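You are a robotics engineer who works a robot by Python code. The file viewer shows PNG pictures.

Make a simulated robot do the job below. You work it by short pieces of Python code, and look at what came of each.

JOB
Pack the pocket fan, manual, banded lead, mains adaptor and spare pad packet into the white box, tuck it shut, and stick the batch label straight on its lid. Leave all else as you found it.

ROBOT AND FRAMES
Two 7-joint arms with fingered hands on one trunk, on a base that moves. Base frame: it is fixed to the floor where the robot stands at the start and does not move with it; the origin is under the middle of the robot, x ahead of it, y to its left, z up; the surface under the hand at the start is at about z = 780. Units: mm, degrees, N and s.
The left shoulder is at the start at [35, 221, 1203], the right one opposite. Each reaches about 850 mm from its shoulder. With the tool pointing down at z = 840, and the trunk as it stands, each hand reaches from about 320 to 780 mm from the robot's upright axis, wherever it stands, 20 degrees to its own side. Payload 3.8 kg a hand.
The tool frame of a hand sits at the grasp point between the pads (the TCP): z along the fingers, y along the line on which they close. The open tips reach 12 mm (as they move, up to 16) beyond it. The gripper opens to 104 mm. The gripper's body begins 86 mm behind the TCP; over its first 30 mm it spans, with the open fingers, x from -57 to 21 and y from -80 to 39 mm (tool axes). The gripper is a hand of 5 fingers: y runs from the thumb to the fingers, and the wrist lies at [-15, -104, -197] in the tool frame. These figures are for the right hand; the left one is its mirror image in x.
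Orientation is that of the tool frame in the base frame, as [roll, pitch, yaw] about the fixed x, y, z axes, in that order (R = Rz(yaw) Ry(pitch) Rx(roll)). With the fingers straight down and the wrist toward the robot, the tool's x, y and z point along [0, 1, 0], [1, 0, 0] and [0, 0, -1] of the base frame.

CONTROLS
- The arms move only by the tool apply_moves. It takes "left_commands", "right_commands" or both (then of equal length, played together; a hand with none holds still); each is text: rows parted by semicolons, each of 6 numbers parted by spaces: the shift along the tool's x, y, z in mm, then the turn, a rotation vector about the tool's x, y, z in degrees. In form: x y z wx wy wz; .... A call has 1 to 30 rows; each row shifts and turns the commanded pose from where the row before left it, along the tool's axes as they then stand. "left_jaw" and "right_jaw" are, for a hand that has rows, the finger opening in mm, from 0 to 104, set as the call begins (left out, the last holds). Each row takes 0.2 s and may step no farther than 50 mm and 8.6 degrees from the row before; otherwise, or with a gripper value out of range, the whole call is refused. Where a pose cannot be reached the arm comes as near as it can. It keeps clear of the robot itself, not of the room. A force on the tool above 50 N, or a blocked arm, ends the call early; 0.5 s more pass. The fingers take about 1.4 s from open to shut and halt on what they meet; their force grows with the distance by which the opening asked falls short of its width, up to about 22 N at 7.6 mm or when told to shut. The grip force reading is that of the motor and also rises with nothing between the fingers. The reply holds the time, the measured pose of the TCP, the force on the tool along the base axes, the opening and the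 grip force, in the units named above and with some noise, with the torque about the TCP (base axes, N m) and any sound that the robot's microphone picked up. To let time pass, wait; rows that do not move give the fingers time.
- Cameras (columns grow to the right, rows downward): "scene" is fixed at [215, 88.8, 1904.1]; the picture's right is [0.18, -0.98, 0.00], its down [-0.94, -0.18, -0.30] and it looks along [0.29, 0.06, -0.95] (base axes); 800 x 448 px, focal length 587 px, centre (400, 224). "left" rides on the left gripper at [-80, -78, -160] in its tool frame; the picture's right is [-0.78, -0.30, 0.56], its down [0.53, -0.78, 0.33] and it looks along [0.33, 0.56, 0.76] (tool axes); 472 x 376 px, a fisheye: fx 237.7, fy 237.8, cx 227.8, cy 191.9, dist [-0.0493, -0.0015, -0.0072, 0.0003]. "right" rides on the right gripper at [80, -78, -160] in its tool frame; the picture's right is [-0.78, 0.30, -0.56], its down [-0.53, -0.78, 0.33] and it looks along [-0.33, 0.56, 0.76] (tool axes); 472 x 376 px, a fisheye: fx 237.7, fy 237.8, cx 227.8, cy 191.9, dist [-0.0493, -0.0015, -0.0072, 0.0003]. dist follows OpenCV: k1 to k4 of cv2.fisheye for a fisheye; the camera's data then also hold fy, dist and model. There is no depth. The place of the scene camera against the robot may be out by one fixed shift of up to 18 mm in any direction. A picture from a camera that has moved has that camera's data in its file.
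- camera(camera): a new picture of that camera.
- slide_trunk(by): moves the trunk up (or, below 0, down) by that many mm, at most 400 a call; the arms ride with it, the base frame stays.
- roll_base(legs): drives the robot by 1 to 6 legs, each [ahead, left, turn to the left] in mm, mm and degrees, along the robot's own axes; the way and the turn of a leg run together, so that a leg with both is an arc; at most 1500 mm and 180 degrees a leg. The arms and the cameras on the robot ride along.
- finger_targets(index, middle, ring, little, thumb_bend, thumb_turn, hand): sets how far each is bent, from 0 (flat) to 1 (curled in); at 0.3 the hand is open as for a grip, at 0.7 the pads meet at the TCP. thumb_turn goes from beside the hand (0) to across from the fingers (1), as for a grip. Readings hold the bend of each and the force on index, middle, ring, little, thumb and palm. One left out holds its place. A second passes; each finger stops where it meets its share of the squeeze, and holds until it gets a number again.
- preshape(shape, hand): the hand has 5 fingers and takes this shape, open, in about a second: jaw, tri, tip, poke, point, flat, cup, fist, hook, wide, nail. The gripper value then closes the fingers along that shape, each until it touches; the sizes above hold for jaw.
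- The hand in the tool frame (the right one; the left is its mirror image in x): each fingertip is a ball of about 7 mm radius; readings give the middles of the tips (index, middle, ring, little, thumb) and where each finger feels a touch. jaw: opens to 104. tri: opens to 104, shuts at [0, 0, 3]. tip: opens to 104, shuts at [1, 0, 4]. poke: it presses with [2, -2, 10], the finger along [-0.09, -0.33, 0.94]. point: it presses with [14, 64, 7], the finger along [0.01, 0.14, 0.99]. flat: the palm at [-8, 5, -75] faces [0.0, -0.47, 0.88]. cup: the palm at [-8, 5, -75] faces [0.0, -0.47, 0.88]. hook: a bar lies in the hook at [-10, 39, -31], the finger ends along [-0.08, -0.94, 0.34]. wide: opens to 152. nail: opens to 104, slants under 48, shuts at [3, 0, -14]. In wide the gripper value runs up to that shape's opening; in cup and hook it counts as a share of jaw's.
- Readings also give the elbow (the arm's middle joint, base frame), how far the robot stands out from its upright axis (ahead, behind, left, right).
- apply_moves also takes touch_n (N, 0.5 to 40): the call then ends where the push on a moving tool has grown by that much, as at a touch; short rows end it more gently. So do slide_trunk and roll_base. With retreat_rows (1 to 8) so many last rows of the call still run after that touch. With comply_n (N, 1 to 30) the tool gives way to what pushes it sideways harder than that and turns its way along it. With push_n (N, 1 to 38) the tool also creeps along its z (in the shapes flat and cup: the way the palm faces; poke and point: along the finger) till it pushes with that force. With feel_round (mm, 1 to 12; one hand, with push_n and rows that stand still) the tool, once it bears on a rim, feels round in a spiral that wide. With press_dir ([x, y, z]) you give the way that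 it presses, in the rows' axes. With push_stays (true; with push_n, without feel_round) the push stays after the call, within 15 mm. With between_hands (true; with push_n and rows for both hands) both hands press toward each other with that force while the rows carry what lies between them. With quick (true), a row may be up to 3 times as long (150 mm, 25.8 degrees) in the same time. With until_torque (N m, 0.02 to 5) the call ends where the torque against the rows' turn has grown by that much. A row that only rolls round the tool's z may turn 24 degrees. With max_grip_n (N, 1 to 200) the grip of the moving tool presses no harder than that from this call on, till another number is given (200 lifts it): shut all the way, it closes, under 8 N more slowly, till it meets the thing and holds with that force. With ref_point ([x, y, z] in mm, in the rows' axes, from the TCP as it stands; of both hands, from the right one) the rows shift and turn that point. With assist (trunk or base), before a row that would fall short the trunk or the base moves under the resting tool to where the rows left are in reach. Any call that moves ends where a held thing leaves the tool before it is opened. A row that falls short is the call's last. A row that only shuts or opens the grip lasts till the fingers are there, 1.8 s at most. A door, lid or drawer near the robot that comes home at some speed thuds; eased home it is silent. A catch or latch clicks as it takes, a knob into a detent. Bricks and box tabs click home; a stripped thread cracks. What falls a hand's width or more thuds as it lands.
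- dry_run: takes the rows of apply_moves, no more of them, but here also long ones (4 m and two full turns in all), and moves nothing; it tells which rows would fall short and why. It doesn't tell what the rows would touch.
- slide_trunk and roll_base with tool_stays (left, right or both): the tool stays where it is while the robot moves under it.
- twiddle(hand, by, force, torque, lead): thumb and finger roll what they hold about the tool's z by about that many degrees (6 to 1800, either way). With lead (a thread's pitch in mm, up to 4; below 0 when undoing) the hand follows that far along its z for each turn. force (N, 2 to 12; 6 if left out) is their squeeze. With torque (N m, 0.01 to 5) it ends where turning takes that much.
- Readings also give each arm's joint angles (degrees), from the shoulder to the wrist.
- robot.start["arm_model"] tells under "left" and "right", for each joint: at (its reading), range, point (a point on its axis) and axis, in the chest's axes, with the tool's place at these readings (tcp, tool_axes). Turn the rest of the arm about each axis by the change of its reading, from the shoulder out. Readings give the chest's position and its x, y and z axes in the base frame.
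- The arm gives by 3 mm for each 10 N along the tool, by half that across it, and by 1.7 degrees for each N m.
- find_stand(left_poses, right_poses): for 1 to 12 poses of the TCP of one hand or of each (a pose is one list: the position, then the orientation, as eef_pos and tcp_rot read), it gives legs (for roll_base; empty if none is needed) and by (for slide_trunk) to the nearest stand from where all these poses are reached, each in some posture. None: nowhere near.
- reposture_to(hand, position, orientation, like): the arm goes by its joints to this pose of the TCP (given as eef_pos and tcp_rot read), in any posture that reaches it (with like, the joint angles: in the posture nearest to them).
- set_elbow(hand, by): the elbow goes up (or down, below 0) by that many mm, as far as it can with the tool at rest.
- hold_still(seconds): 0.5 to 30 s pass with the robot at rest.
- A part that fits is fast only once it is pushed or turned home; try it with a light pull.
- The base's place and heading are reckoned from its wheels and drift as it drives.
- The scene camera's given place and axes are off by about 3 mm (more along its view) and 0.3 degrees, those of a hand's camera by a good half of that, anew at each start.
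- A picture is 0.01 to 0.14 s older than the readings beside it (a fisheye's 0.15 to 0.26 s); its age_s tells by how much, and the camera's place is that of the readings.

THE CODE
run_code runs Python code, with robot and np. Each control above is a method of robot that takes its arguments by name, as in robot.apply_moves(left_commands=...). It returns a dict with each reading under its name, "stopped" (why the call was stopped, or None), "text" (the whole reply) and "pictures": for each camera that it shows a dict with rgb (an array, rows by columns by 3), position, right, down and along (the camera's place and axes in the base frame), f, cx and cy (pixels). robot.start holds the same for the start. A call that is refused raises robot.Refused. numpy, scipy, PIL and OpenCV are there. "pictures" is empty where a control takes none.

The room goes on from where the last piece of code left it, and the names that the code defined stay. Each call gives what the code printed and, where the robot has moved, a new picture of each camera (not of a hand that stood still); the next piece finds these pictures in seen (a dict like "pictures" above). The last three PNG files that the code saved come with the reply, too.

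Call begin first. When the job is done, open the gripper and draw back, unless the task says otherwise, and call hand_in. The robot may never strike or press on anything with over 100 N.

Request:
begin()

```text
The code runs in /workdir/runs/start0.
time_s: 0.0
left_eef_pos: [393.0, 305.0, 1065.9]
left_tcp_rot: [-179.9, 0.0, 89.9]
left_contact_force: [-0.4, 0.5, -0.5]
left_wrist_torque: [0.03, -0.01, -0.01]
left_gripper_width: 103.7
left_finger_force: 0.1
left_shape: jaw
left_bend: [0.3, 0.3, 0.3, 0.3, 0.3, 0.97]
left_finger forces: [0.1, 0.0, 0.0, 0.0, 0.0, 0.0]
left_fingertips: [[-6.6, 58.0, 3.0], [11.3, 60.4, 3.8], [27.8, 60.3, 0.1], [43.7, 56.9, -18.9], [0.1, -59.3, 1.8]]
left_joint angles: [2.7, 69.5, 22.0, 138.2, 65.4, -89.5, 37.6]
left_elbow: [58.3, 498.8, 1110.9]
right_eef_pos: [428.2, -42.7, 967.5]
right_tcp_rot: [-180.0, 0.1, 90.1]
right_contact_force: [-0.1, -1.2, -0.3]
right_wrist_torque: [0.02, 0.02, 0.0]
right_gripper_width: 103.5
right_finger_force: 0.1
right_shape: jaw
right_bend: [0.3, 0.3, 0.3, 0.3, 0.3, 0.97]
right_finger forces: [0.0, 0.0, 0.0, 0.0, 0.0, 0.0]
right_fingertips: [[6.2, 58.5, 3.0], [-11.1, 58.6, 3.3], [-28.0, 59.5, -0.2], [-43.2, 56.5, -19.3], [-0.1, -59.1, 2.0]]
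right_joint angles: [138.7, 18.2, -136.9, 126.2, 65.5, -50.9, 114.0]
right_elbow: [253.9, -289.8, 1381.9]
trunk travel left (down, up): [-277.0, 179.0]
robot x, y, heading: [1.1, -0.8, 0.1]
stands out: [505.0, 317.0, 576.0, 364.0]
chest position: [-5.2, 0.7, 1206.3]
chest axes: [[0.9963, 0.0, -0.0858], [0.0, 1.0, -0.0001], [0.0858, 0.0001, 0.9963]]
at 0 s; pictures: scene, right, left
```

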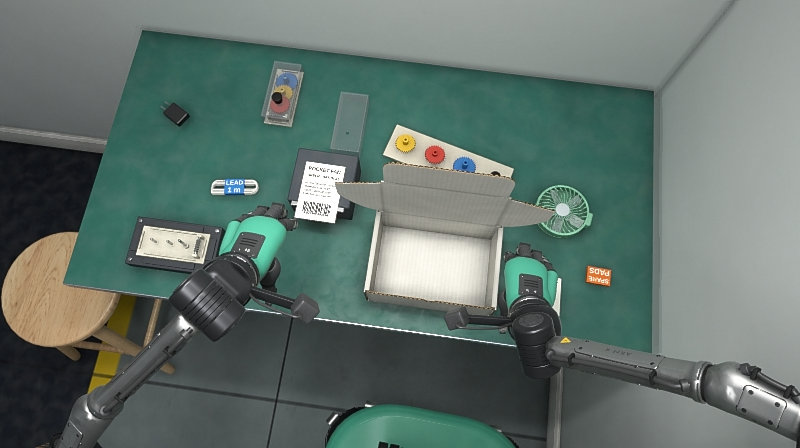

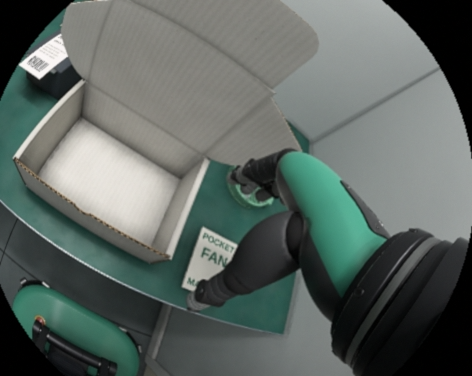

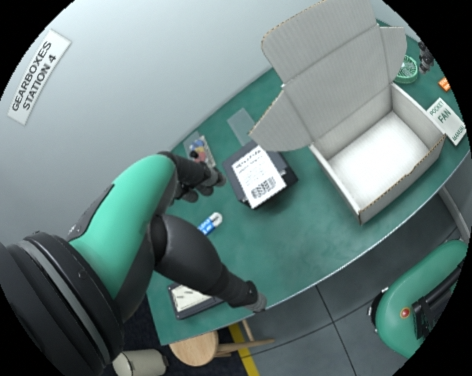

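```python
import numpy as np, cv2
from PIL import Image
print(robot.start.keys())
for k,v in robot.start['pictures'].items():
    print(k,{a:(b if a!='rgb' else b.shape) for a,b in v.items()})
print(robot.start['arm_model'])
im=robot.start['pictures']['scene']['rgb']
Image.fromarray(im).crop((40,20,400,320)).resize((1440,1200),Image.LANCZOS).save('a.png')
Image.fromarray(im).crop((320,100,680,380)).resize((1440,1120),Image.LANCZOS).save('b.png')
print([m for m in dir(robot) if not m.startswith('_')])
```

```text
dict_keys(['stopped', 'text', 'time_s', 'left_eef_pos', 'left_tcp_rot', 'left_contact_force', 'left_wrist_torque', 'left_gripper_width', 'left_finger_force', 'left_shape', 'left_bend', 'left_finger forces', 'left_fingertips', 'left_joint angles', 'left_elbow', 'right_eef_pos', 'right_tcp_rot', 'right_contact_force', 'right_wrist_torque', 'right_gripper_width', 'right_finger_force', 'right_shape', 'right_bend', 'right_finger forces', 'right_fingertips', 'right_joint angles', 'right_elbow', 'trunk travel left (down, up)', 'robot x, y, heading', 'stands out', 'chest position', 'chest axes', 'pictures', 'arm_model'])
scene {'position': array([ 215. ,   88.8, 1904.1]), 'right': array([ 0.1842, -0.9829,  0.    ]), 'down': array([-0.938 , -0.1758, -0.2989]), 'along': array([ 0.2938,  0.0551, -0.9543]), 'f': 587.0, 'cx': 400.0, 'cy': 224.0, 'age_s': 0.09, 'rgb': (448, 800, 3)}
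right {'position': array([ 350.3,   38.6, 1126.4]), 'right': array([ 0.2969, -0.7759,  0.5566]), 'down': array([-0.7765, -0.5355, -0.3321]), 'along': array([ 0.5558, -0.3336, -0.7615]), 'f': 237.7, 'cx': 227.8, 'cy': 191.9, 'fy': 237.8, 'dist': array([-0.0493, -0.0015, -0.0072,  0.0003]), 'model': 'fisheye', 'age_s': 0.179, 'rgb': (376, 472, 3)}
left {'position': array([ 314.8,  225. , 1226.8]), 'right': array([-0.2948, -0.7761, -0.5574]), 'down': array([-0.7774,  0.534 , -0.3325]), 'along': array([ 0.5557,  0.3353, -0.7607]), 'f': 237.7, 'cx': 227.8, 'cy': 191.9, 'fy': 237.8, 'dist': array([-0.0493, -0.0015, -0.0072,  0.0003]), 'model': 'fisheye', 'age_s': 0.222, 'rgb': (376, 472, 3)}
{'left': {'at': [2.66, 69.48, 21.97, 138.18, 65.4, -89.54, 37.63], 'range': [[-66.0, 170.0], [-23.0, 147.0], [-147.0, 147.0], [2.0, 144.0], [-164.0, 164.0], [-115.0, 115.0], [-172.0, 172.0]], 'point': [[39.8, 152.0, 0.3], [39.8, 221.0, 0.3], [41.2, 303.0, -30.4], [71.5, 498.4, -90.3], [154.3, 455.7, -33.7], [286.9, 319.5, 83.0], [323.6, 319.5, 42.0]], 'axis': [[0.0, -1.0, -0.0001], [0.9989, 0.0, 0.0465], [-0.0163, -0.9366, 0.3501], [0.4141, -0.325, -0.8502], [-0.5947, 0.6105, -0.523], [-0.4542, -0.792, -0.4081], [-0.6681, -0.0003, 0.7441]], 'slides': [False, False, False, False, False, False, False], 'tcp': [407.9, 304.6, -104.6], 'tool_axes': [[-0.0002, 1.0, 0.0002], [0.9963, 0.0001, 0.0858], [0.0858, 0.0002, -0.9963]]}, 'right': {'at': [138.75, 18.21, -136.88, 126.19, 65.49, -50.87, 114.02], 'range': [[-66.0, 170.0], [-23.0, 147.0], [-147.0, 147.0], [2.0, 144.0], [-164.0, 164.0], [-115.0, 115.0], [-172.0, 172.0]], 'point': [[39.8, -152.2, 0.2], [39.8, -221.2, 0.2], [94.6, -248.6, 62.8], [243.0, -293.3, 199.3], [289.7, -215.0, 139.4], [331.3, -57.0, -12.4], [368.1, -57.0, -53.3]], 'axis':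 [[0.0, -1.0, -0.0001], [0.7519, 0.0001, -0.6593], [0.6262, -0.3125, 0.7143], [-0.3636, 0.6933, 0.6222], [0.1868, 0.7086, -0.6805], [0.6796, 0.407, 0.6104], [0.6682, 0.0, -0.744]], 'slides': [False, False, False, False, False, False, False], 'tcp': [452.3, -42.0, -200.0], 'tool_axes': [[0.0001, 1.0, 0.0001], [0.9963, -0.0001, 0.0859], [0.0859, 0.0001, -0.9963]]}}
['Refused', 'start']
at 0 s; pictures: a.png, b.png
```

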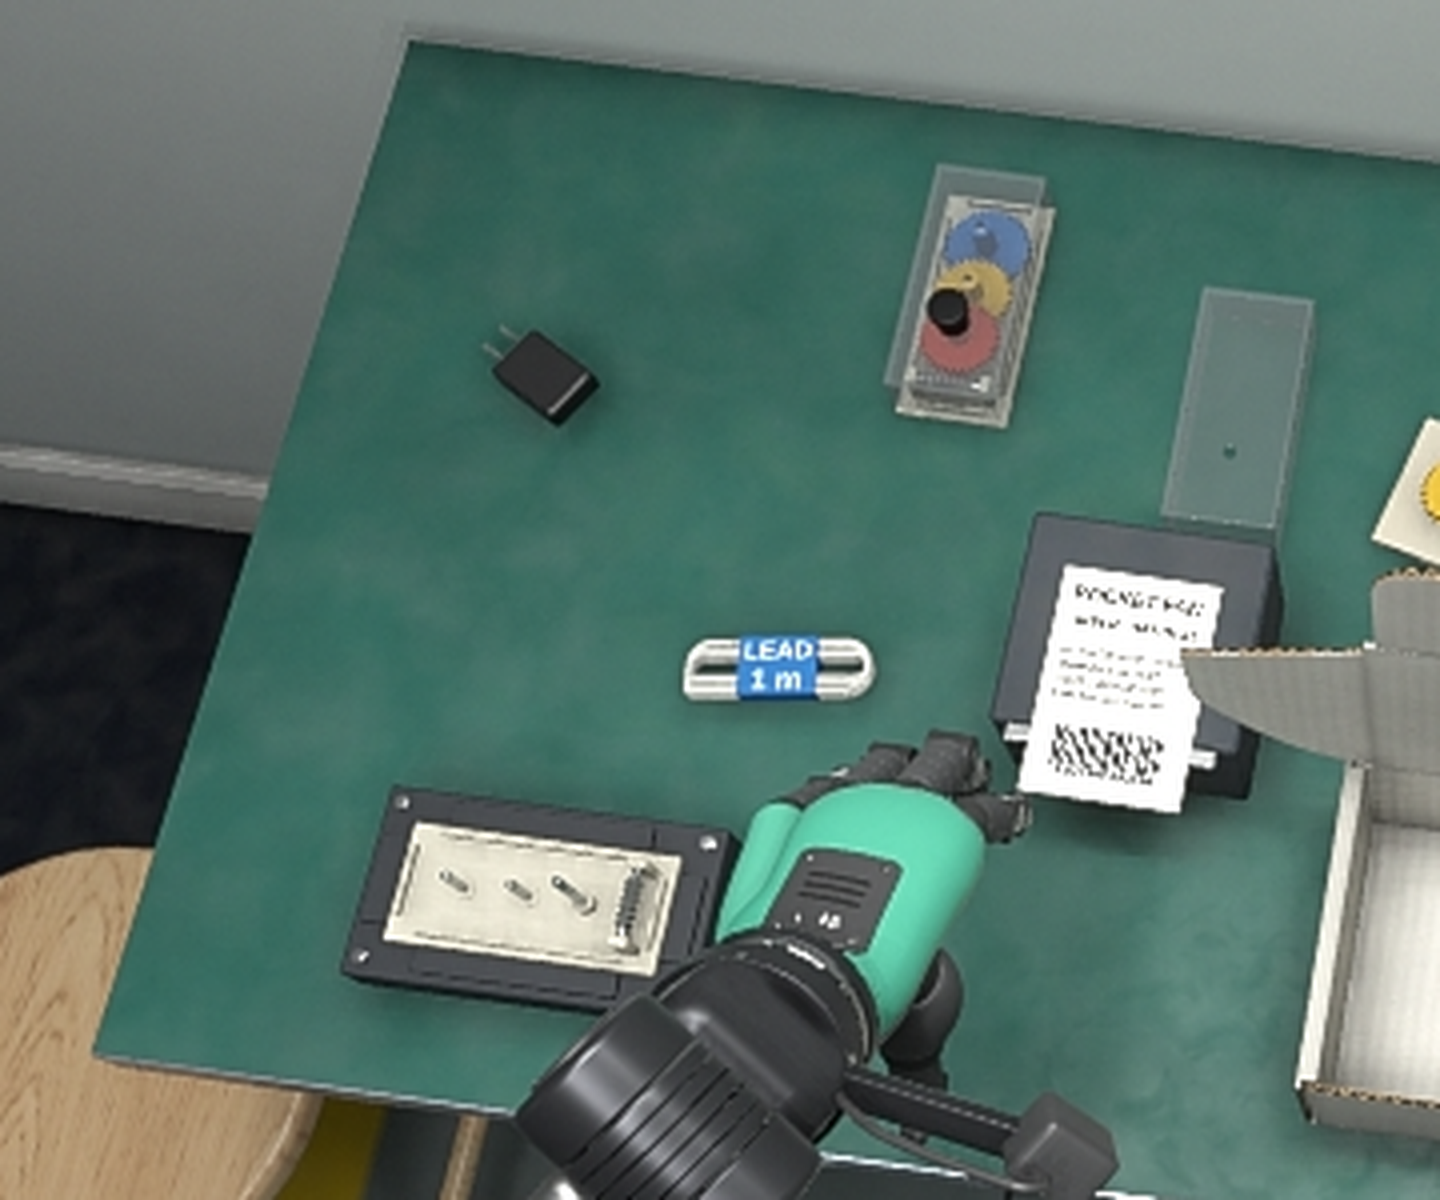

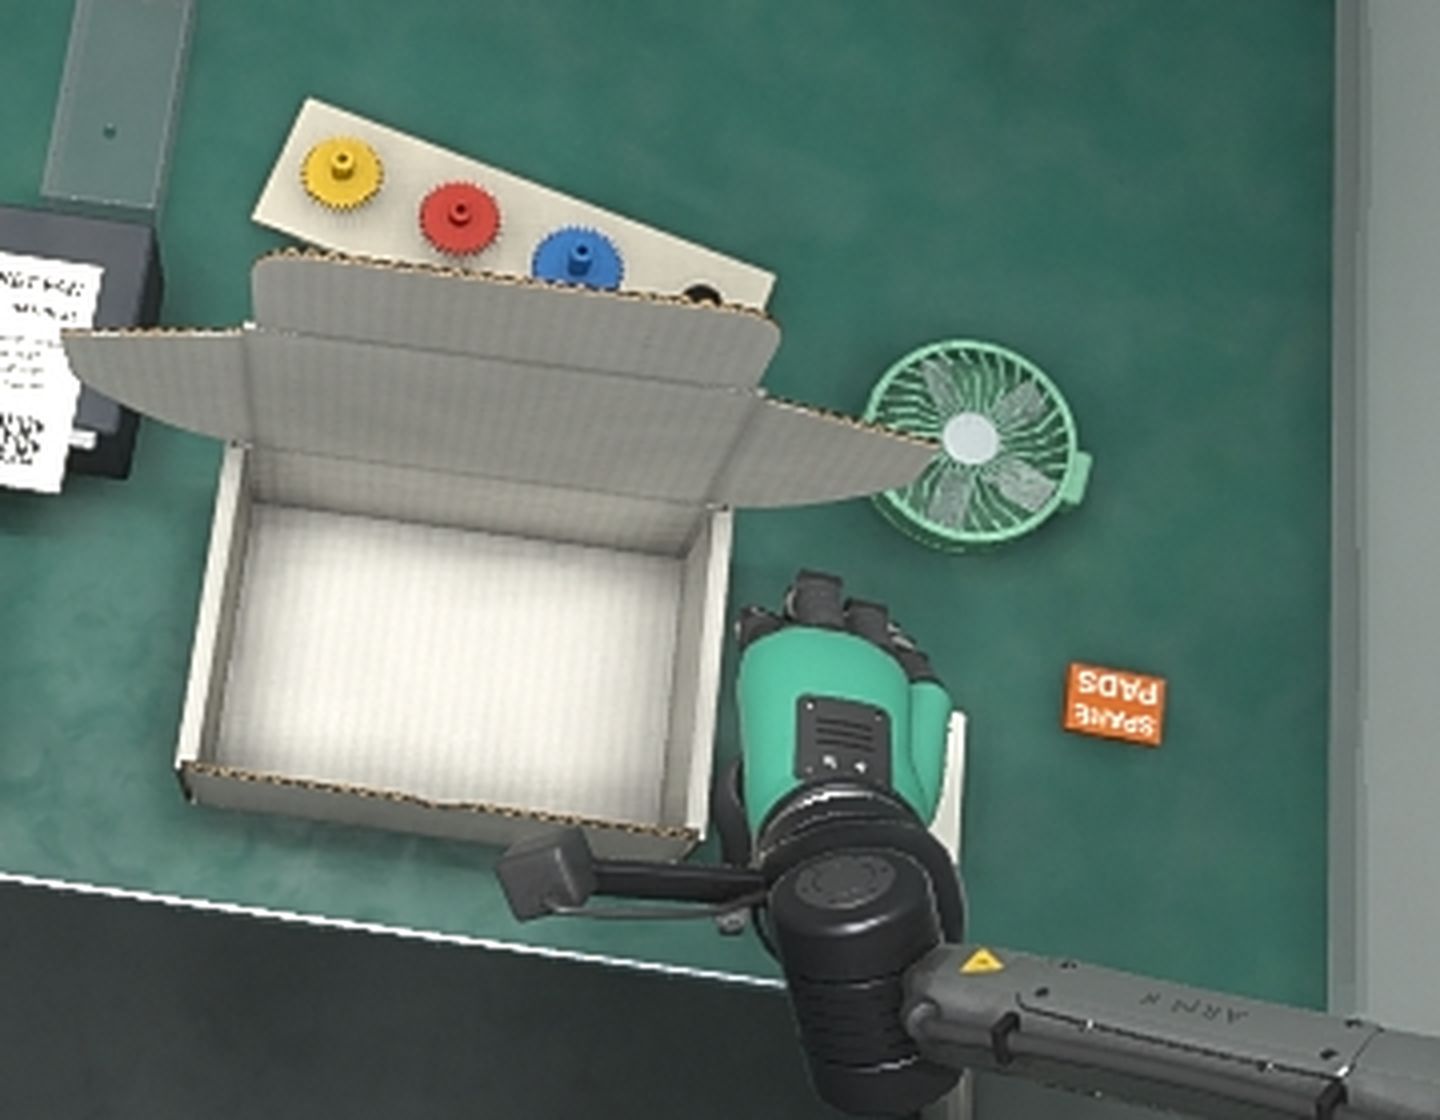

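```python
from scipy.spatial.transform import Rotation as Rot
import time
np.set_printoptions(precision=1,suppress=True,linewidth=160)
def ray(p,u,v):
    if p.get('model')=='fisheye':
        K=np.array([[p['f'],0,p['cx']],[0,p['fy'],p['cy']],[0,0,1]])
        xd=(u-p['cx'])/p['f']; yd=(v-p['cy'])/p['fy']; td=np.hypot(xd,yd); k=p['dist']; t=td
        for _ in range(30):
            t=t-(t*(1+k[0]*t**2+k[1]*t**4+k[2]*t**6+k[3]*t**8)-td)/(1+3*k[0]*t**2+5*k[1]*t**4+7*k[2]*t**6+9*k[3]*t**8)
        s=np.sin(t)/max(td,1e-9); d=np.array([xd*s,yd*s,np.cos(t)])
    else:
        d=np.array([(u-p['cx'])/p['f'],(v-p['cy'])/p['f'],1.])
    w=d[0]*np.array(p['right'])+d[1]*np.array(p['down'])+d[2]*np.array(p['along'])
    return np.array(p['position'],float),w/np.linalg.norm(w)
def onz(p,u,v,z):
    o,d=ray(p,u,v); return o+d*(z-o[2])/d[2]
def onplane(p,u,v,P0,n):
    o,d=ray(p,u,v); n=np.array(n,float); return o+d*((np.array(P0)-o)@n)/(d@n)
def proj(p,P):
    P=np.array(P,float)-np.array(p['position'])
    x,y,z=P@np.array(p['right']),P@np.array(p['down']),P@np.array(p['along'])
    if p.get('model')=='fisheye':
        r=np.hypot(x,y); t=np.arctan2(r,z); k=p['dist']
        td=t*(1+k[0]*t**2+k[1]*t**4+k[2]*t**6+k[3]*t**8)
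        return np.array([p['cx']+p['f']*td*x/max(r,1e-9),p['cy']+p['fy']*td*y/max(r,1e-9)])
    return np.array([p['cx']+p['f']*x/z,p['cy']+p['f']*y/z])
def tri(*obs):
    A=np.zeros((3,3));b=np.zeros(3);R=[]
    for p,u,v in obs:
        o,d=ray(p,u,v);M=np.eye(3)-np.outer(d,d);A+=M;b+=M@o;R.append((o,M))
    X=np.linalg.solve(A,b)
    return X,[round(float(np.linalg.norm(M@(X-o))),1) for o,M in R]
def crop(p,box,s,name,grid=True):
    im=Image.fromarray(p['rgb']).crop(box).resize(((box[2]-box[0])*s,(box[3]-box[1])*s),Image.BICUBIC)
    a=np.array(im).copy()
    if grid:
        st=20 if s<6 else 10
        for u in range((box[0]//st+1)*st,box[2],st):
            x=int((u-box[0]+.5)*s); cv2.line(a,(x,0),(x,8),(255,255,0),1); cv2.putText(a,str(u),(x-12,20),0,.38,(255,255,0),1)
            for v in range((box[1]//st+1)*st,box[3],st):
                y=int((v-box[1]+.5)*s); cv2.circle(a,(x,y),1,(255,0,255),-1)
        for v in range((box[1]//st+1)*st,box[3],st):
            y=int((v-box[1]+.5)*s); cv2.line(a,(0,y),(8,y),(255,255,0),1); cv2.putText(a,str(v),(10,y+4),0,.38,(255,255,0),1)
    Image.fromarray(a).save(name)
S0=robot.start['pictures']['scene'];R0=robot.start['pictures']['right'];L0=robot.start['pictures']['left']
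crop(R0,(0,0,340,340),4,'a.png');crop(L0,(180,0,472,240),5,'b.png');crop(S0,(325,150,565,325),6,'c.png')
for n,(u,v) in dict(tl=(142,30),bl=(64,284),tr=(654,91),br=(652,352),fan=(563,211),pad=(598,276),lead=(235,187),ad=(176,114),lab=(320,192)).items():
    print(n,onz(S0,u,v,780))
```

```text
tl [902.  805.2 780. ]
bl [320.6 773.3 780. ]
tr [ 958.  -330.1  780. ]
br [ 400.6 -358.   780. ]
fan [ 648.8 -165.   780. ]
pad [ 527.7 -245.9  780. ]
lead [576.9 500.3 780. ]
ad [714.7 668.3 780. ]
lab [598.3 326.8 780. ]
at 0 s; pictures: a.png, b.png, c.png
```

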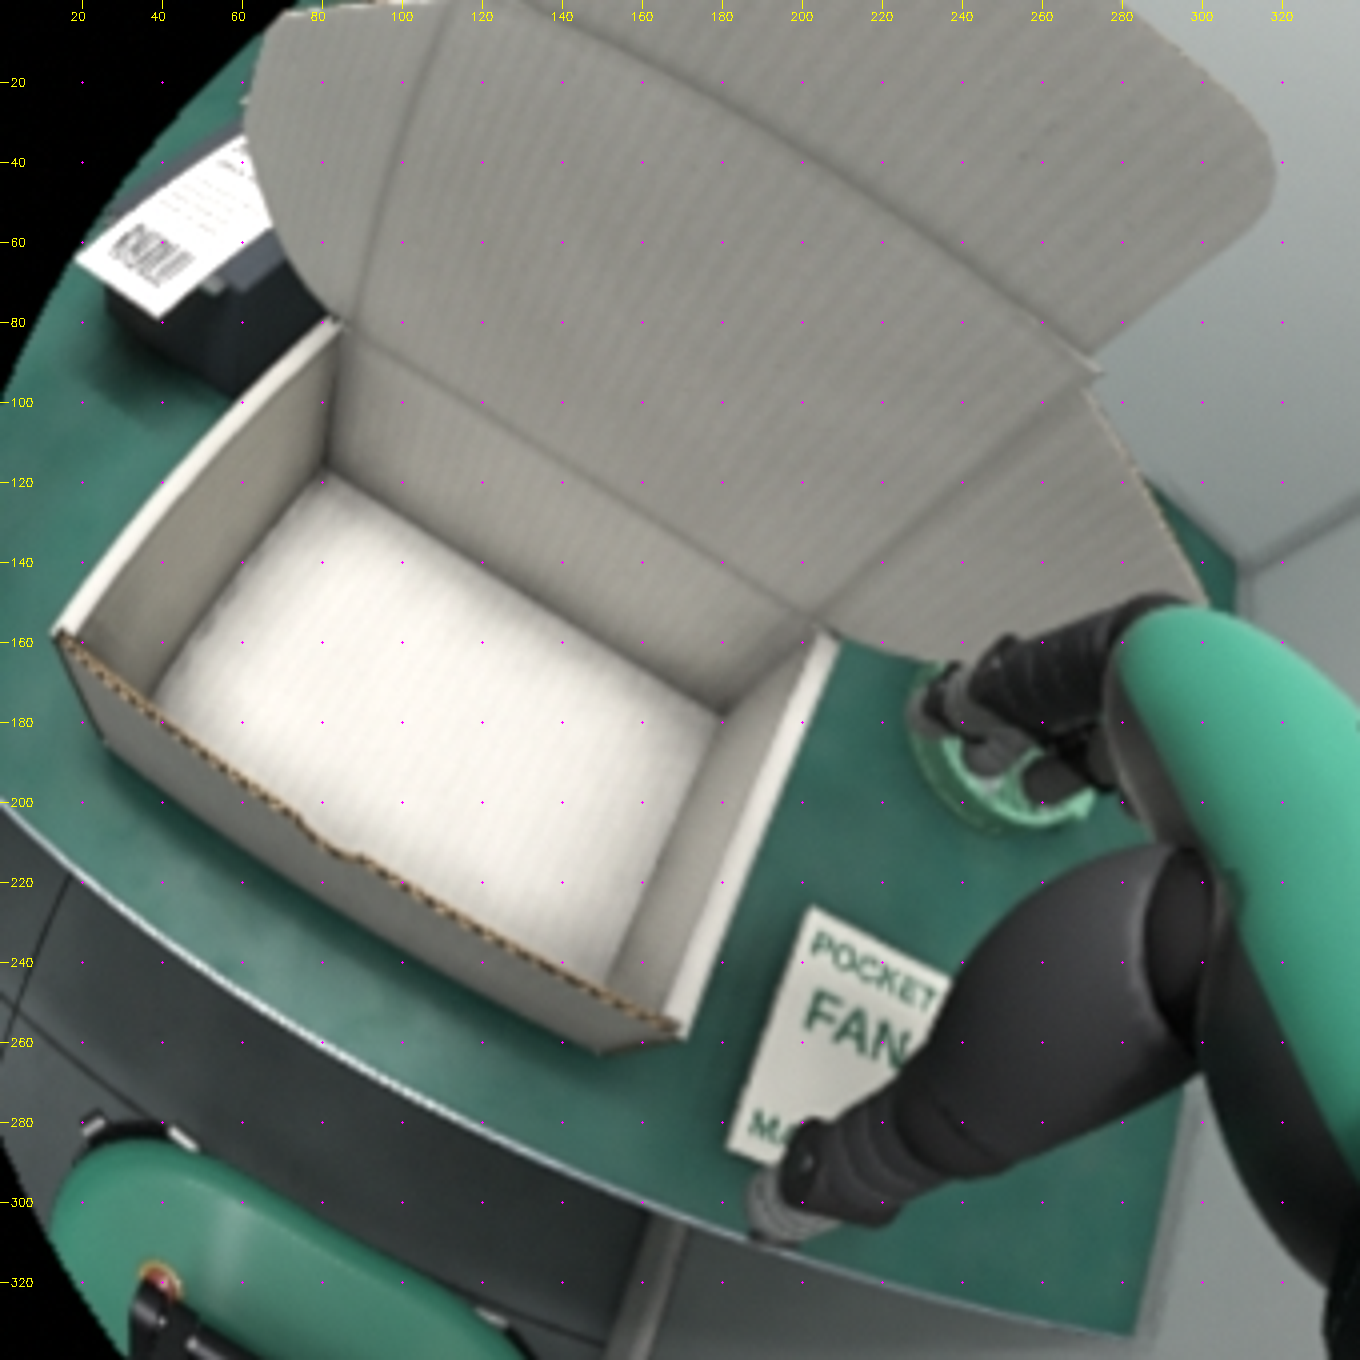

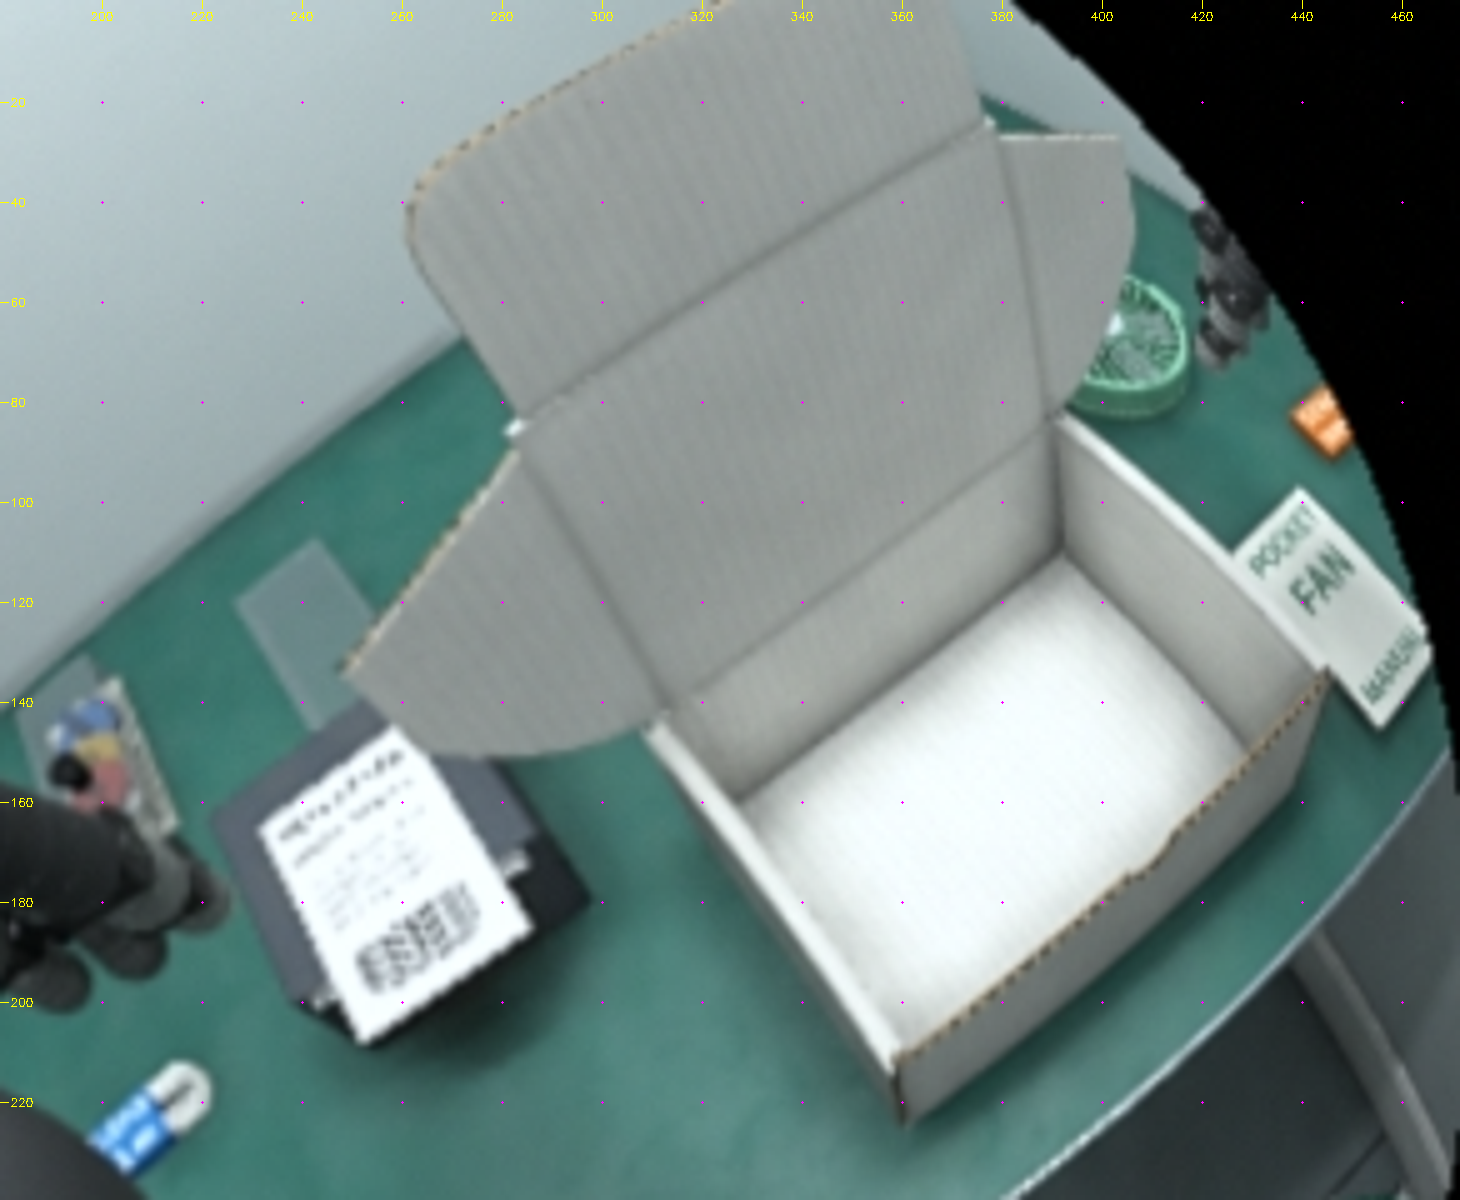

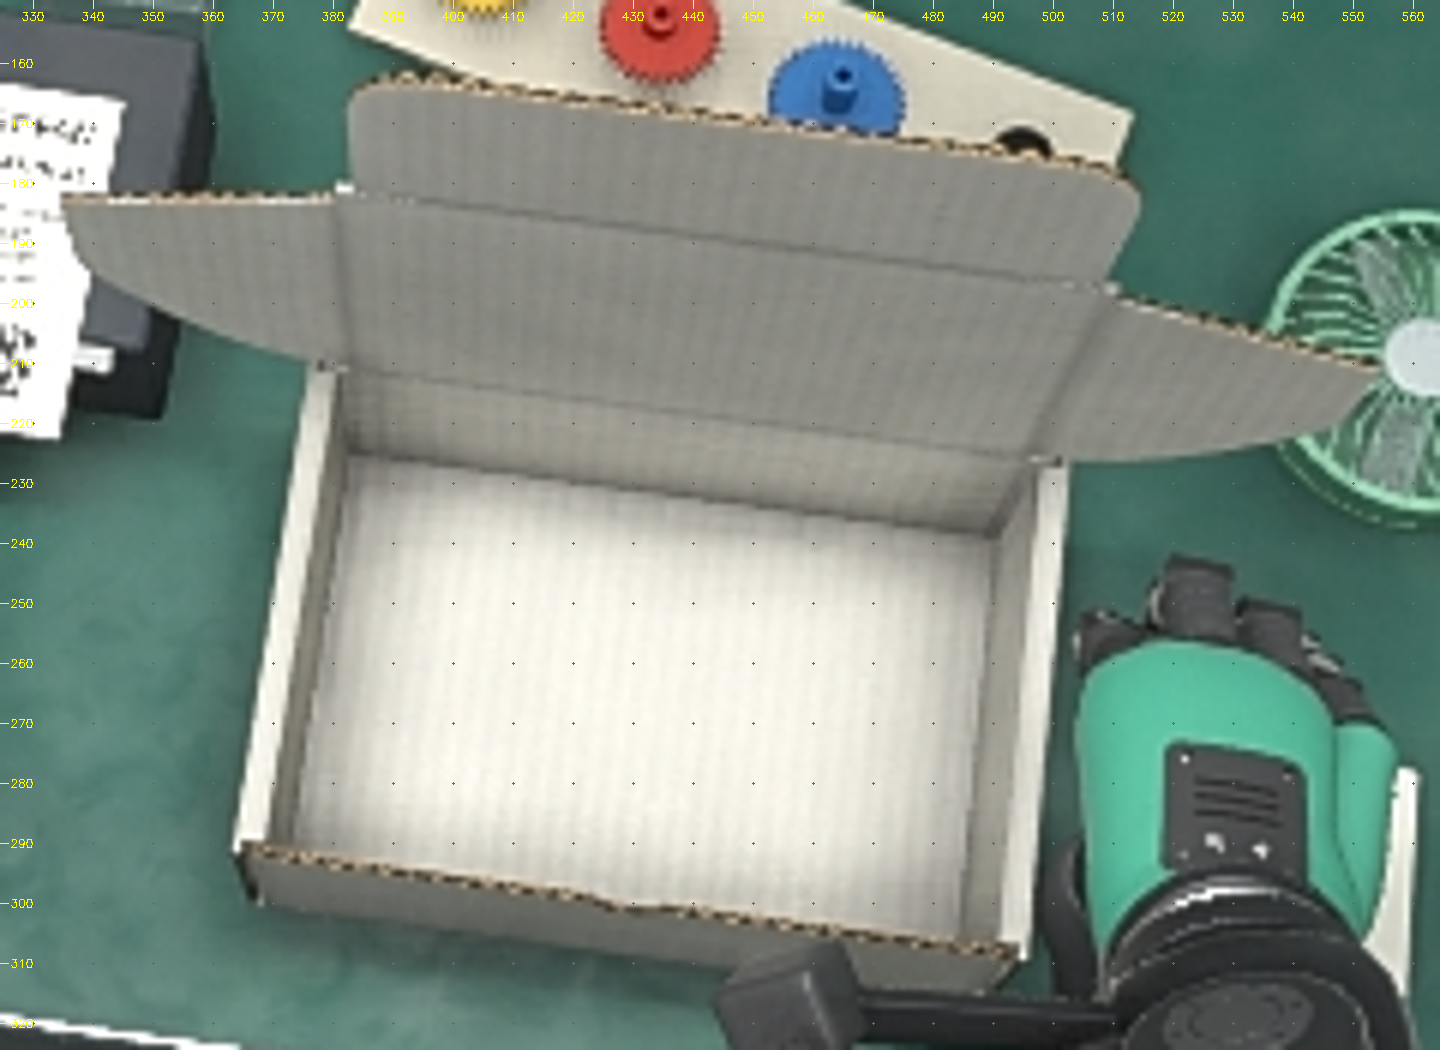

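```python
F=dict(
FLtop=[(S0,363.5,291.5),(R0,13,158),(L0,358,213)],
FRtop=[(S0,495.5,309),(R0,171,258.5),(L0,446,134)],
BLfloor=[(S0,382.5,225),(R0,81,116)],
BRfloor=[(S0,490,239),(R0,180,178),(L0,392,110)],
FLbot=[(S0,367,300),(R0,25,185),(L0,361,224)],
FRbot=[(R0,150,262.5),(L0,438,157)],
BLtop=[(S0,376,210.5),(R0,82,79.5),(L0,308,146)],
BRtop=[(S0,502.5,227),(R0,209,160),(L0,393,82.5)],
lidTL=[(S0,381,181),(L0,281,85)],
lidTR=[(S0,510,197),(R0,275,92),(L0,378,24)],
wingL=[(S0,335,182.5),(L0,248,134)],
wingR=[(S0,554,211),(L0,403,27.5)],
labNL=[(S0,294.5,218),(R0,18,64),(L0,252,208)],
labNR=[(S0,334.5,222.5),(R0,39,79),(L0,286,185)],
labFL=[(S0,306,161),(L0,231,165)],
manTL=[(R0,202,226)],
manBL=[(R0,181,287),(L0,455.5,145)],
manTR=[(S0,560.5,277.5),(L0,439.5,97)],
fan=[(S0,562.5,209),(L0,402,64)],
flapTL=[(S0,386,164),(L0,264,35)],
flapTR=[(S0,513,180),(R0,315,35)],
)
for k,o in F.items():
    if len(o)>1:
        print(k,*tri(*o), '| hands only', (tri(*[x for x in o if x[0] is not S0]) if len([x for x in o if x[0] is not S0])>1 else ''))
    else: print(k,onz(*o[0],783))
```

```text
FLtop [402.2 192.5 870.8] [5.8, 1.1, 4.8] | hands only (array([405.3, 195. , 868.2]), [1.5, 1.5])
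FRtop [417.7 -45.8 852.3] [5.3, 3.5, 3.0] | hands only (array([417.5, -39.8, 861.8]), [0.7, 0.7])
BLfloor [546.8 186.  799.5] [0.1, 0.1] | hands only 
BRfloor [565.5 -22.4 784.3] [6.3, 4.0, 2.7] | hands only (array([564.2, -17.9, 789.5]), [0.6, 0.6])
FLbot [401.8 191.  788. ] [5.9, 0.9, 5.2] | hands only (array([404.6, 193.5, 785.4]), [2.1, 2.1])
FRbot [416.8 -37.  777.2] [0.7, 0.7] | hands only (array([416.8, -37. , 777.2]), [0.7, 0.7])
BLtop [553.1 200.4 872.5] [4.3, 0.7, 4.9] | hands only (array([559.4, 204. , 866.1]), [1.4, 1.4])
BRtop [567.4 -33.5 865.7] [6.3, 4.0, 2.7] | hands only (array([566. , -28.8, 870. ]), [0.8, 0.8])
lidTL [ 553.2  186.9 1023.9] [4.2, 4.2] | hands only 
lidTR [ 568.3  -21.2 1016.4] [5.0, 2.6, 2.5] | hands only (array([ 569.5,  -18.9, 1016.9]), [0.0, 0.0])
wingL [546.8 264.5 993.5] [3.5, 3.5] | hands only 
wingR [ 574.  -103.9  976.5] [4.1, 4.1] | hands only 
labNL [514.2 346.5 864.4] [4.3, 2.1, 5.3] | hands only (array([521.1, 353.6, 856.4]), [1.7, 1.7])
labNR [519.2 272.7 860.2] [3.7, 1.0, 4.6] | hands only (array([524.1, 277.3, 854.1]), [1.7, 1.7])
labFL [620.7 348.7 877.9] [2.4, 2.4] | hands only 
manTL [512.1 -90.  783. ]
manBL [401.9 -89.8 797.2] [1.6, 1.6] | hands only (array([401.9, -89.8, 797.2]), [1.6, 1.6])
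manTR [ 513.8 -172.6  783.3] [3.5, 3.5] | hands only 
fan [ 646.  -158.6  800. ] [1.0, 1.0] | hands only 
flapTL [ 549.6  173.5 1102.8] [1.0, 1.0] | hands only 
flapTR [ 563.3   -7.9 1094.5] [8.5, 8.5] | hands only
at 0 s; pictures: none, as the robot has not moved
```

```python
crop(S0,(520,0,800,448),3,'a.png');crop(R0,(200,0,472,376),3,'b.png')
print(tri((S0,654,91),(R0,308,143)), tri((S0,652,352),(R0,283,334)))
print(onz(R0,308,143,780),onz(R0,283,334,780))
print(tri((S0,735,0),(R0,440,70)))
```

```text
(array([ 973. , -335.1,  759.8]), [2.9, 2.9]) (array([ 393.9, -361.7,  766.8]), [8.8, 8.8])
[ 940.3 -312.3  780. ] [ 383.9 -344.3  780. ]
(array([ 796.7, -243.7, 1260.7]), [4.1, 4.1])
at 0 s; pictures: a.png, b.png
```

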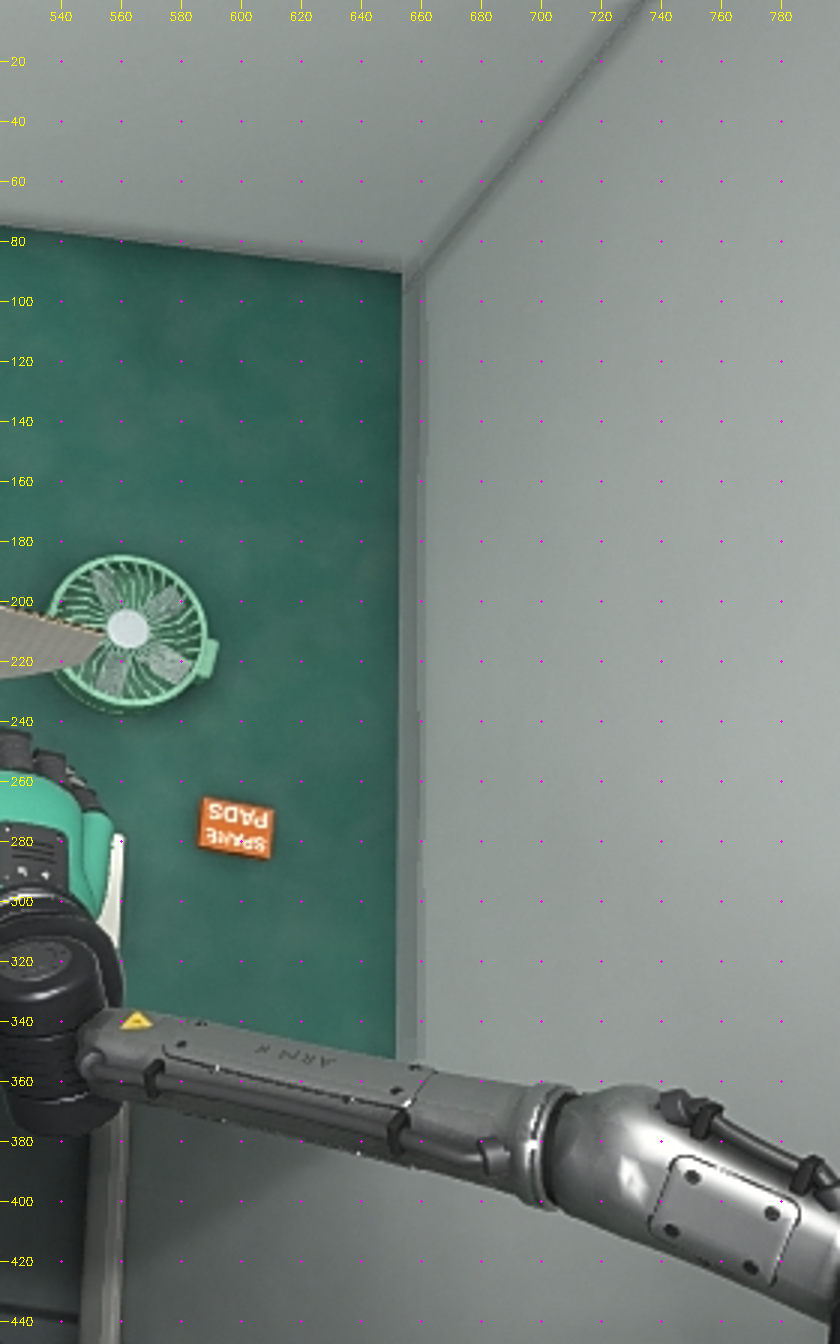

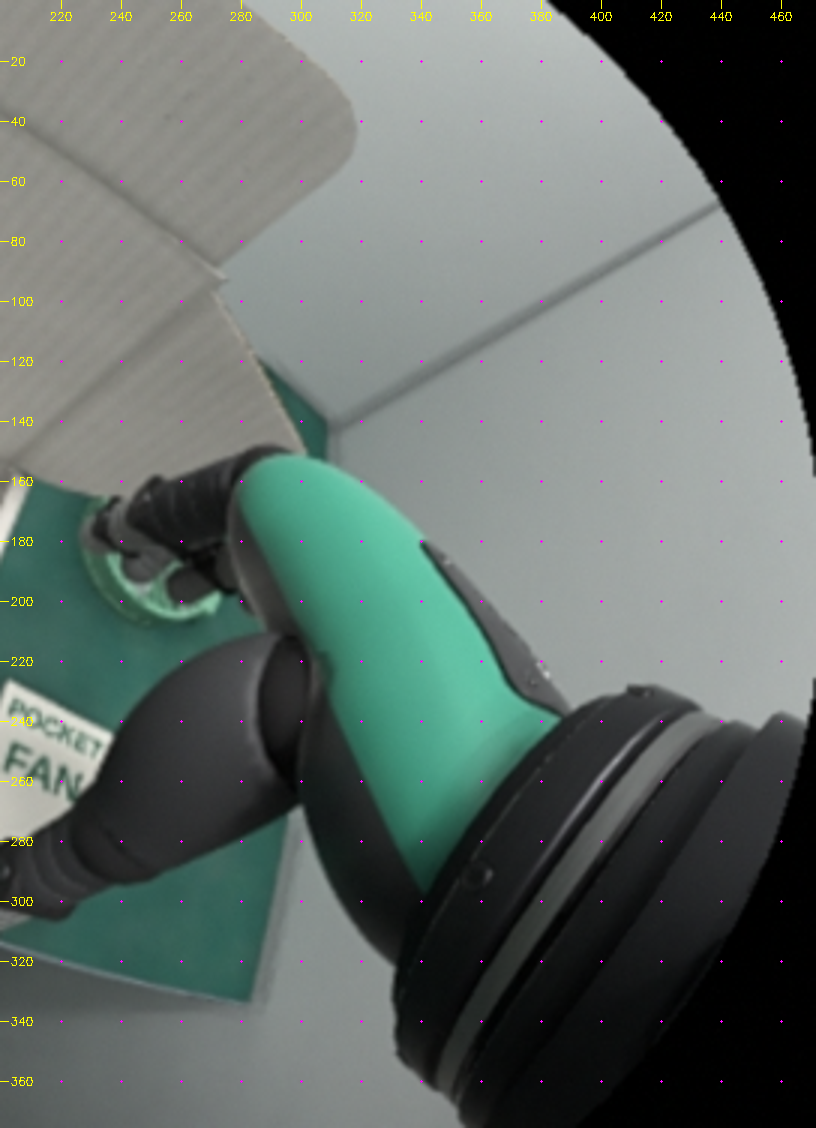

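```python
last=dict(robot.start)
def upd(r):
    global last
    last={**last,**r}; return r
def pose(h):
    return np.array(last[h+'_eef_pos'],float),Rot.from_euler('xyz',last[h+'_tcp_rot'],degrees=True).as_matrix()
def Rz(a): return Rot.from_euler('z',a,degrees=True).as_matrix()
def Ry(a): return Rot.from_euler('y',a,degrees=True).as_matrix()
def Rx(a): return Rot.from_euler('x',a,degrees=True).as_matrix()
DOWN=np.array([[0,1,0],[1,0,0],[0,0,-1.]]).T
def eul(R): return Rot.from_matrix(R).as_euler('xyz',degrees=True)
def st(h=None):
    for k in ([h] if h else ['left','right']):
        print(k[0].upper(),'pos',np.array(last[k+'_eef_pos']),'rot',np.array(last[k+'_tcp_rot']),'F',np.array(last[k+'_contact_force']),'w',last[k+'_gripper_width'],'gf',last[k+'_finger_force'],'ff',last[k+'_finger forces'],'\n   elbow',np.array(last[k+'_elbow']),'q',np.array(last[k+'_joint angles']))
    print('   t',last['time_s'],'stopped',last.get('stopped'),'base',last['robot x, y, heading'],'out',last['stands out'],'chest',last['chest position'])
    for l in last['text'].split('\n'):
        if any(w in l.lower() for w in ['sound','heard','click','thud','short','touch']): print('   !',l)
def interp(p0,R0_,p1,R1,n):
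    rv=Rot.from_matrix(R0_.T@R1).as_rotvec()
    return [(p0+(p1-p0)*i/n,R0_@Rot.from_rotvec(rv*i/n).as_matrix()) for i in range(1,n+1)]
def nsteps(p0,R0_,p1,R1,step,rstep):
    a=np.degrees(Rot.from_matrix(R0_.T@R1).magnitude())
    return max(1,int(np.ceil(np.linalg.norm(p1-p0)/step)),int(np.ceil(a/rstep)))
def torows(p,R,seq):
    out=[]
    for q,Q in seq:
        d=R.T@(q-p); w=np.degrees(Rot.from_matrix(R.T@Q).as_rotvec())
        out.append(' '.join('%.3f'%x for x in list(d)+list(w))); p,R=q,Q
    return out
def plan(h,wps,step=30,rstep=6):
    p,R=pose(h); seq=[]
    for w in wps:
        q=p if w[0] is None else np.array(w[0],float); Q=R if w[1] is None else w[1]
        seq+=interp(p,R,q,Q,nsteps(p,R,q,Q,step,rstep)); p,R=q,Q
    return seq
def runseq(h,seq,jaw=None,still=0,**kw):
    rows=torows(*pose(h),seq)+['0 0 0 0 0 0']*still
    for i in range(0,len(rows),30):
        a={h+'_commands':'; '.join(rows[i:i+30])}
        if jaw is not None and i==0: a[h+'_jaw']=jaw
        r=upd(robot.apply_moves(**a,**kw))
        if r['stopped']: print('STOP:',r['stopped']); break
    return r
def path(h,wps,step=30,rstep=6,**kw): return runseq(h,plan(h,wps,step,rstep),**kw)
def mv(h,p=None,R=None,**kw): return path(h,[(p,R)],**kw)
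def rel(h,d,**kw): return mv(h,pose(h)[0]+np.array(d,float),None,**kw)
def grip(h,w,n=1,**kw):
    return upd(robot.apply_moves(**{h+'_commands':'; '.join(['0 0 0 0 0 0']*n),h+'_jaw':w},**kw))
def dry(h,wps):
    seq=plan(h,wps,150,25)
    r=robot.dry_run(**{h+'_commands':'; '.join(torows(*pose(h),seq))}); print(r['text']); return r
def cam(c):
    r=robot.camera(camera=c); return r['pictures'][c]
r=upd(robot.roll_base(legs=[[0,200,0]])); print(r['text'])
```

```text
time_s: 2.4
left_eef_pos: [391.0, 509.3, 1067.1]
left_tcp_rot: [-179.9, 0.0, 89.9]
left_contact_force: [0.3, 1.2, 0.6]
left_wrist_torque: [0.03, -0.01, -0.02]
left_gripper_width: 103.7
left_finger_force: 0.0
left_shape: jaw
left_bend: [0.3, 0.3, 0.3, 0.3, 0.3, 0.97]
left_finger forces: [0.0, 0.0, 0.0, 0.1, 0.1, 0.0]
left_fingertips: [[-6.6, 58.0, 3.0], [11.3, 60.4, 3.8], [27.8, 60.3, 0.1], [43.7, 56.9, -18.9], [0.1, -59.3, 1.8]]
left_joint angles: [2.7, 69.5, 22.0, 138.2, 65.4, -89.5, 37.6]
left_elbow: [57.8, 703.0, 1113.2]
right_eef_pos: [426.7, 162.6, 966.8]
right_tcp_rot: [-180.0, 0.1, 90.1]
right_contact_force: [-0.4, -0.7, -0.3]
right_wrist_torque: [0.01, -0.03, 0.01]
right_gripper_width: 103.5
right_finger_force: 0.0
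right_shape: jaw
right_bend: [0.3, 0.3, 0.3, 0.3, 0.3, 0.97]
right_finger forces: [0.0, 0.0, 0.0, 0.0, 0.0, 0.0]
right_fingertips: [[6.2, 58.5, 3.0], [-11.1, 58.6, 3.3], [-28.0, 59.5, -0.2], [-43.2, 56.5, -19.3], [-0.1, -59.1, 2.0]]
right_joint angles: [138.7, 18.2, -136.9, 126.2, 65.5, -50.9, 114.0]
right_elbow: [252.0, -87.8, 1384.9]
trunk travel left (down, up): [-277.0, 179.0]
robot x, y, heading: [-4.6, 206.7, -0.0]
stands out: [505.0, 317.0, 576.0, 364.0]
chest position: [-4.8, 204.1, 1205.3]
chest axes: [[0.9963, -0.0005, -0.0858], [0.0006, 1.0, 0.0003], [0.0858, -0.0003, 0.9963]]
at 2 s; pictures: scene, right, left
```

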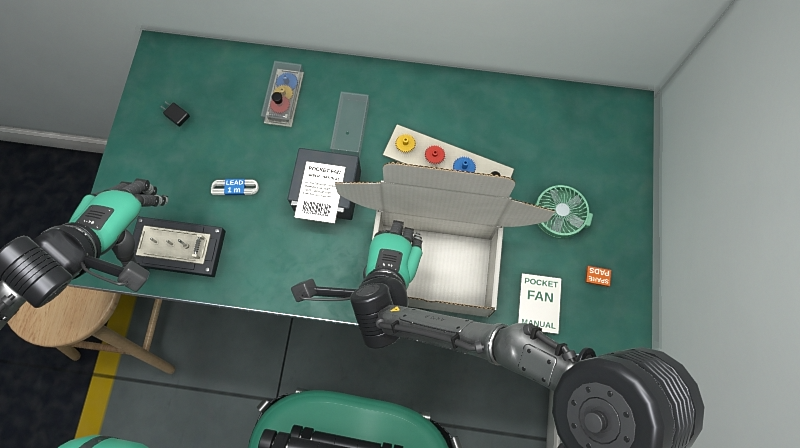

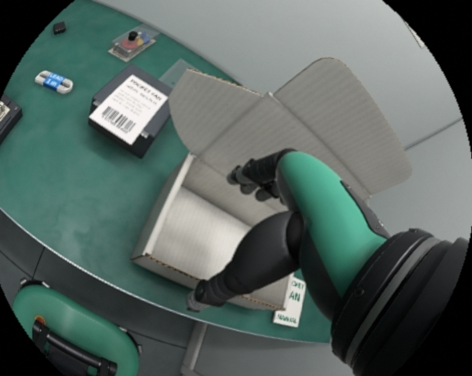

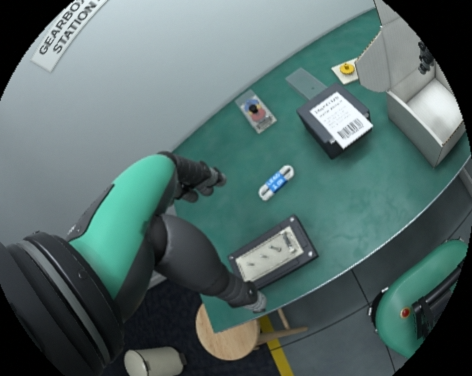

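```python
P={}
P['S1'],P['R1'],P['L1']=seen['scene'],seen['right'],seen['left']
mv('right',[427,0,967],DOWN); st('right'); 
mv('right',[440,-120,967],DOWN); st('right'); P['R2']=cam('right')
```

```text
R pos [426.6  -0.4 966. ] rot [-180.     0.1   90.1] F [ 0.4  0.3 -1.2] w 103.6 gf 0.1 ff [0.0, 0.0, 0.0, 0.1, 0.1, 0.1] 
   elbow [ 145.7 -285.7 1241.7] q [ 120.8   70.5 -125.7  135.3   51.3  -62.6   75.8]
   t 4.3 stopped None base [-4.6, 206.6, -0.0] out [504.0, 317.0, 576.0, 560.0] chest [-8.2, 205.0, 1208.0]
R pos [ 439.  -120.2  968.1] rot [-180.     0.1   90.1] F [-0.5  0.  -0.4] w 103.6 gf 0.1 ff [0.0, 0.1, 0.1, 0.0, 0.0, 0.0] 
   elbow [  56.4 -309.6 1191.9] q [ 120.7   91.4 -122.1  128.3   59.9  -57.2   45.9]
   t 5.8 stopped None base [-4.6, 206.5, -0.0] out [517.0, 317.0, 577.0, 580.0] chest [-4.7, 205.3, 1204.0]
at 6 s; pictures: scene, right
```

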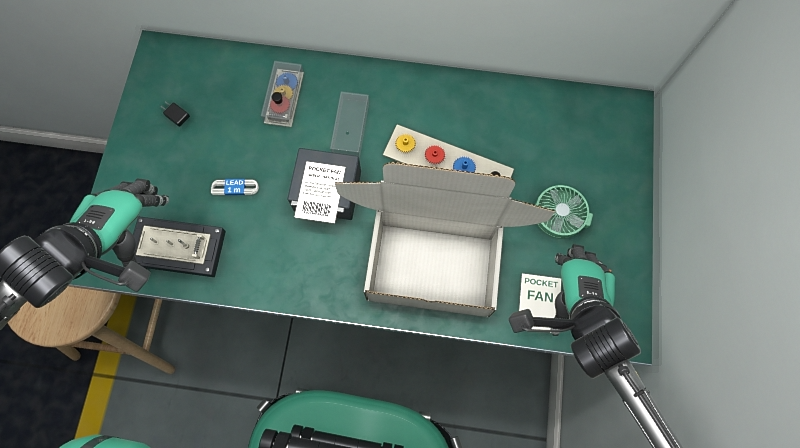

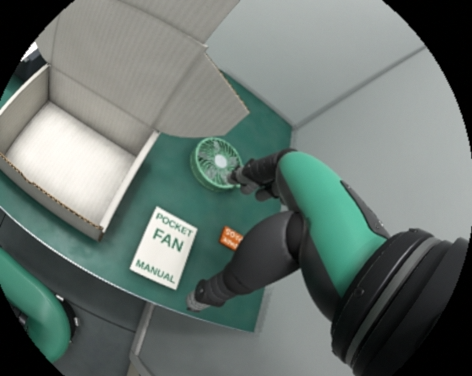

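```python
def bearing(p,u,v):
    o,d=ray(p,u,v); return o[:2],d[:2]/np.linalg.norm(d[:2])
def tri2(*obs):
    A=np.zeros((2,2));b=np.zeros(2)
    for x in obs:
        o,d=bearing(*x);M=np.eye(2)-np.outer(d,d);A+=M;b+=M@o
    return np.linalg.solve(A,b)
print('corner',tri2((S0,700,39),(R0,380,103),(P['R2'],360,86),(P['R1'],440,131)))
for z in (0,80,100): print(z,onz(S0,560,400,z),onz(S0,547,440,z),onz(S0,558,440,z))
r=upd(robot.set_elbow(hand='right',by=-150)); st('right')
crop(P['R2'],(100,100,320,340),6,'a.png')
```

```text
corner [ 955.4 -330.4]
0 [ 329.5 -395.5    0. ] [ 205.6 -368.7    0. ] [ 211.8 -401.7    0. ]
80 [ 324.7 -375.2   80. ] [ 206.  -349.5   80. ] [ 212.  -381.1   80. ]
100 [ 323.5 -370.1  100. ] [ 206.1 -344.7  100. ] [ 212.  -375.9  100. ]
R pos [ 438.9 -120.1  968.1] rot [-180.     0.1   90.1] F [0.2 0.4 0.4] w 103.6 gf 0.2 ff [0.1, 0.1, 0.0, 0.0, 0.1, 0.0] 
   elbow [  57.6 -310.5 1194.3] q [ 120.8   91.4 -122.1  128.3   59.8  -57.2   45.9]
   t 6.3 stopped None base [-4.6, 206.5, -0.0] out [517.0, 317.0, 576.0, 580.0] chest [-4.8, 205.1, 1204.0]
at 6 s; pictures: scene, a.png
```

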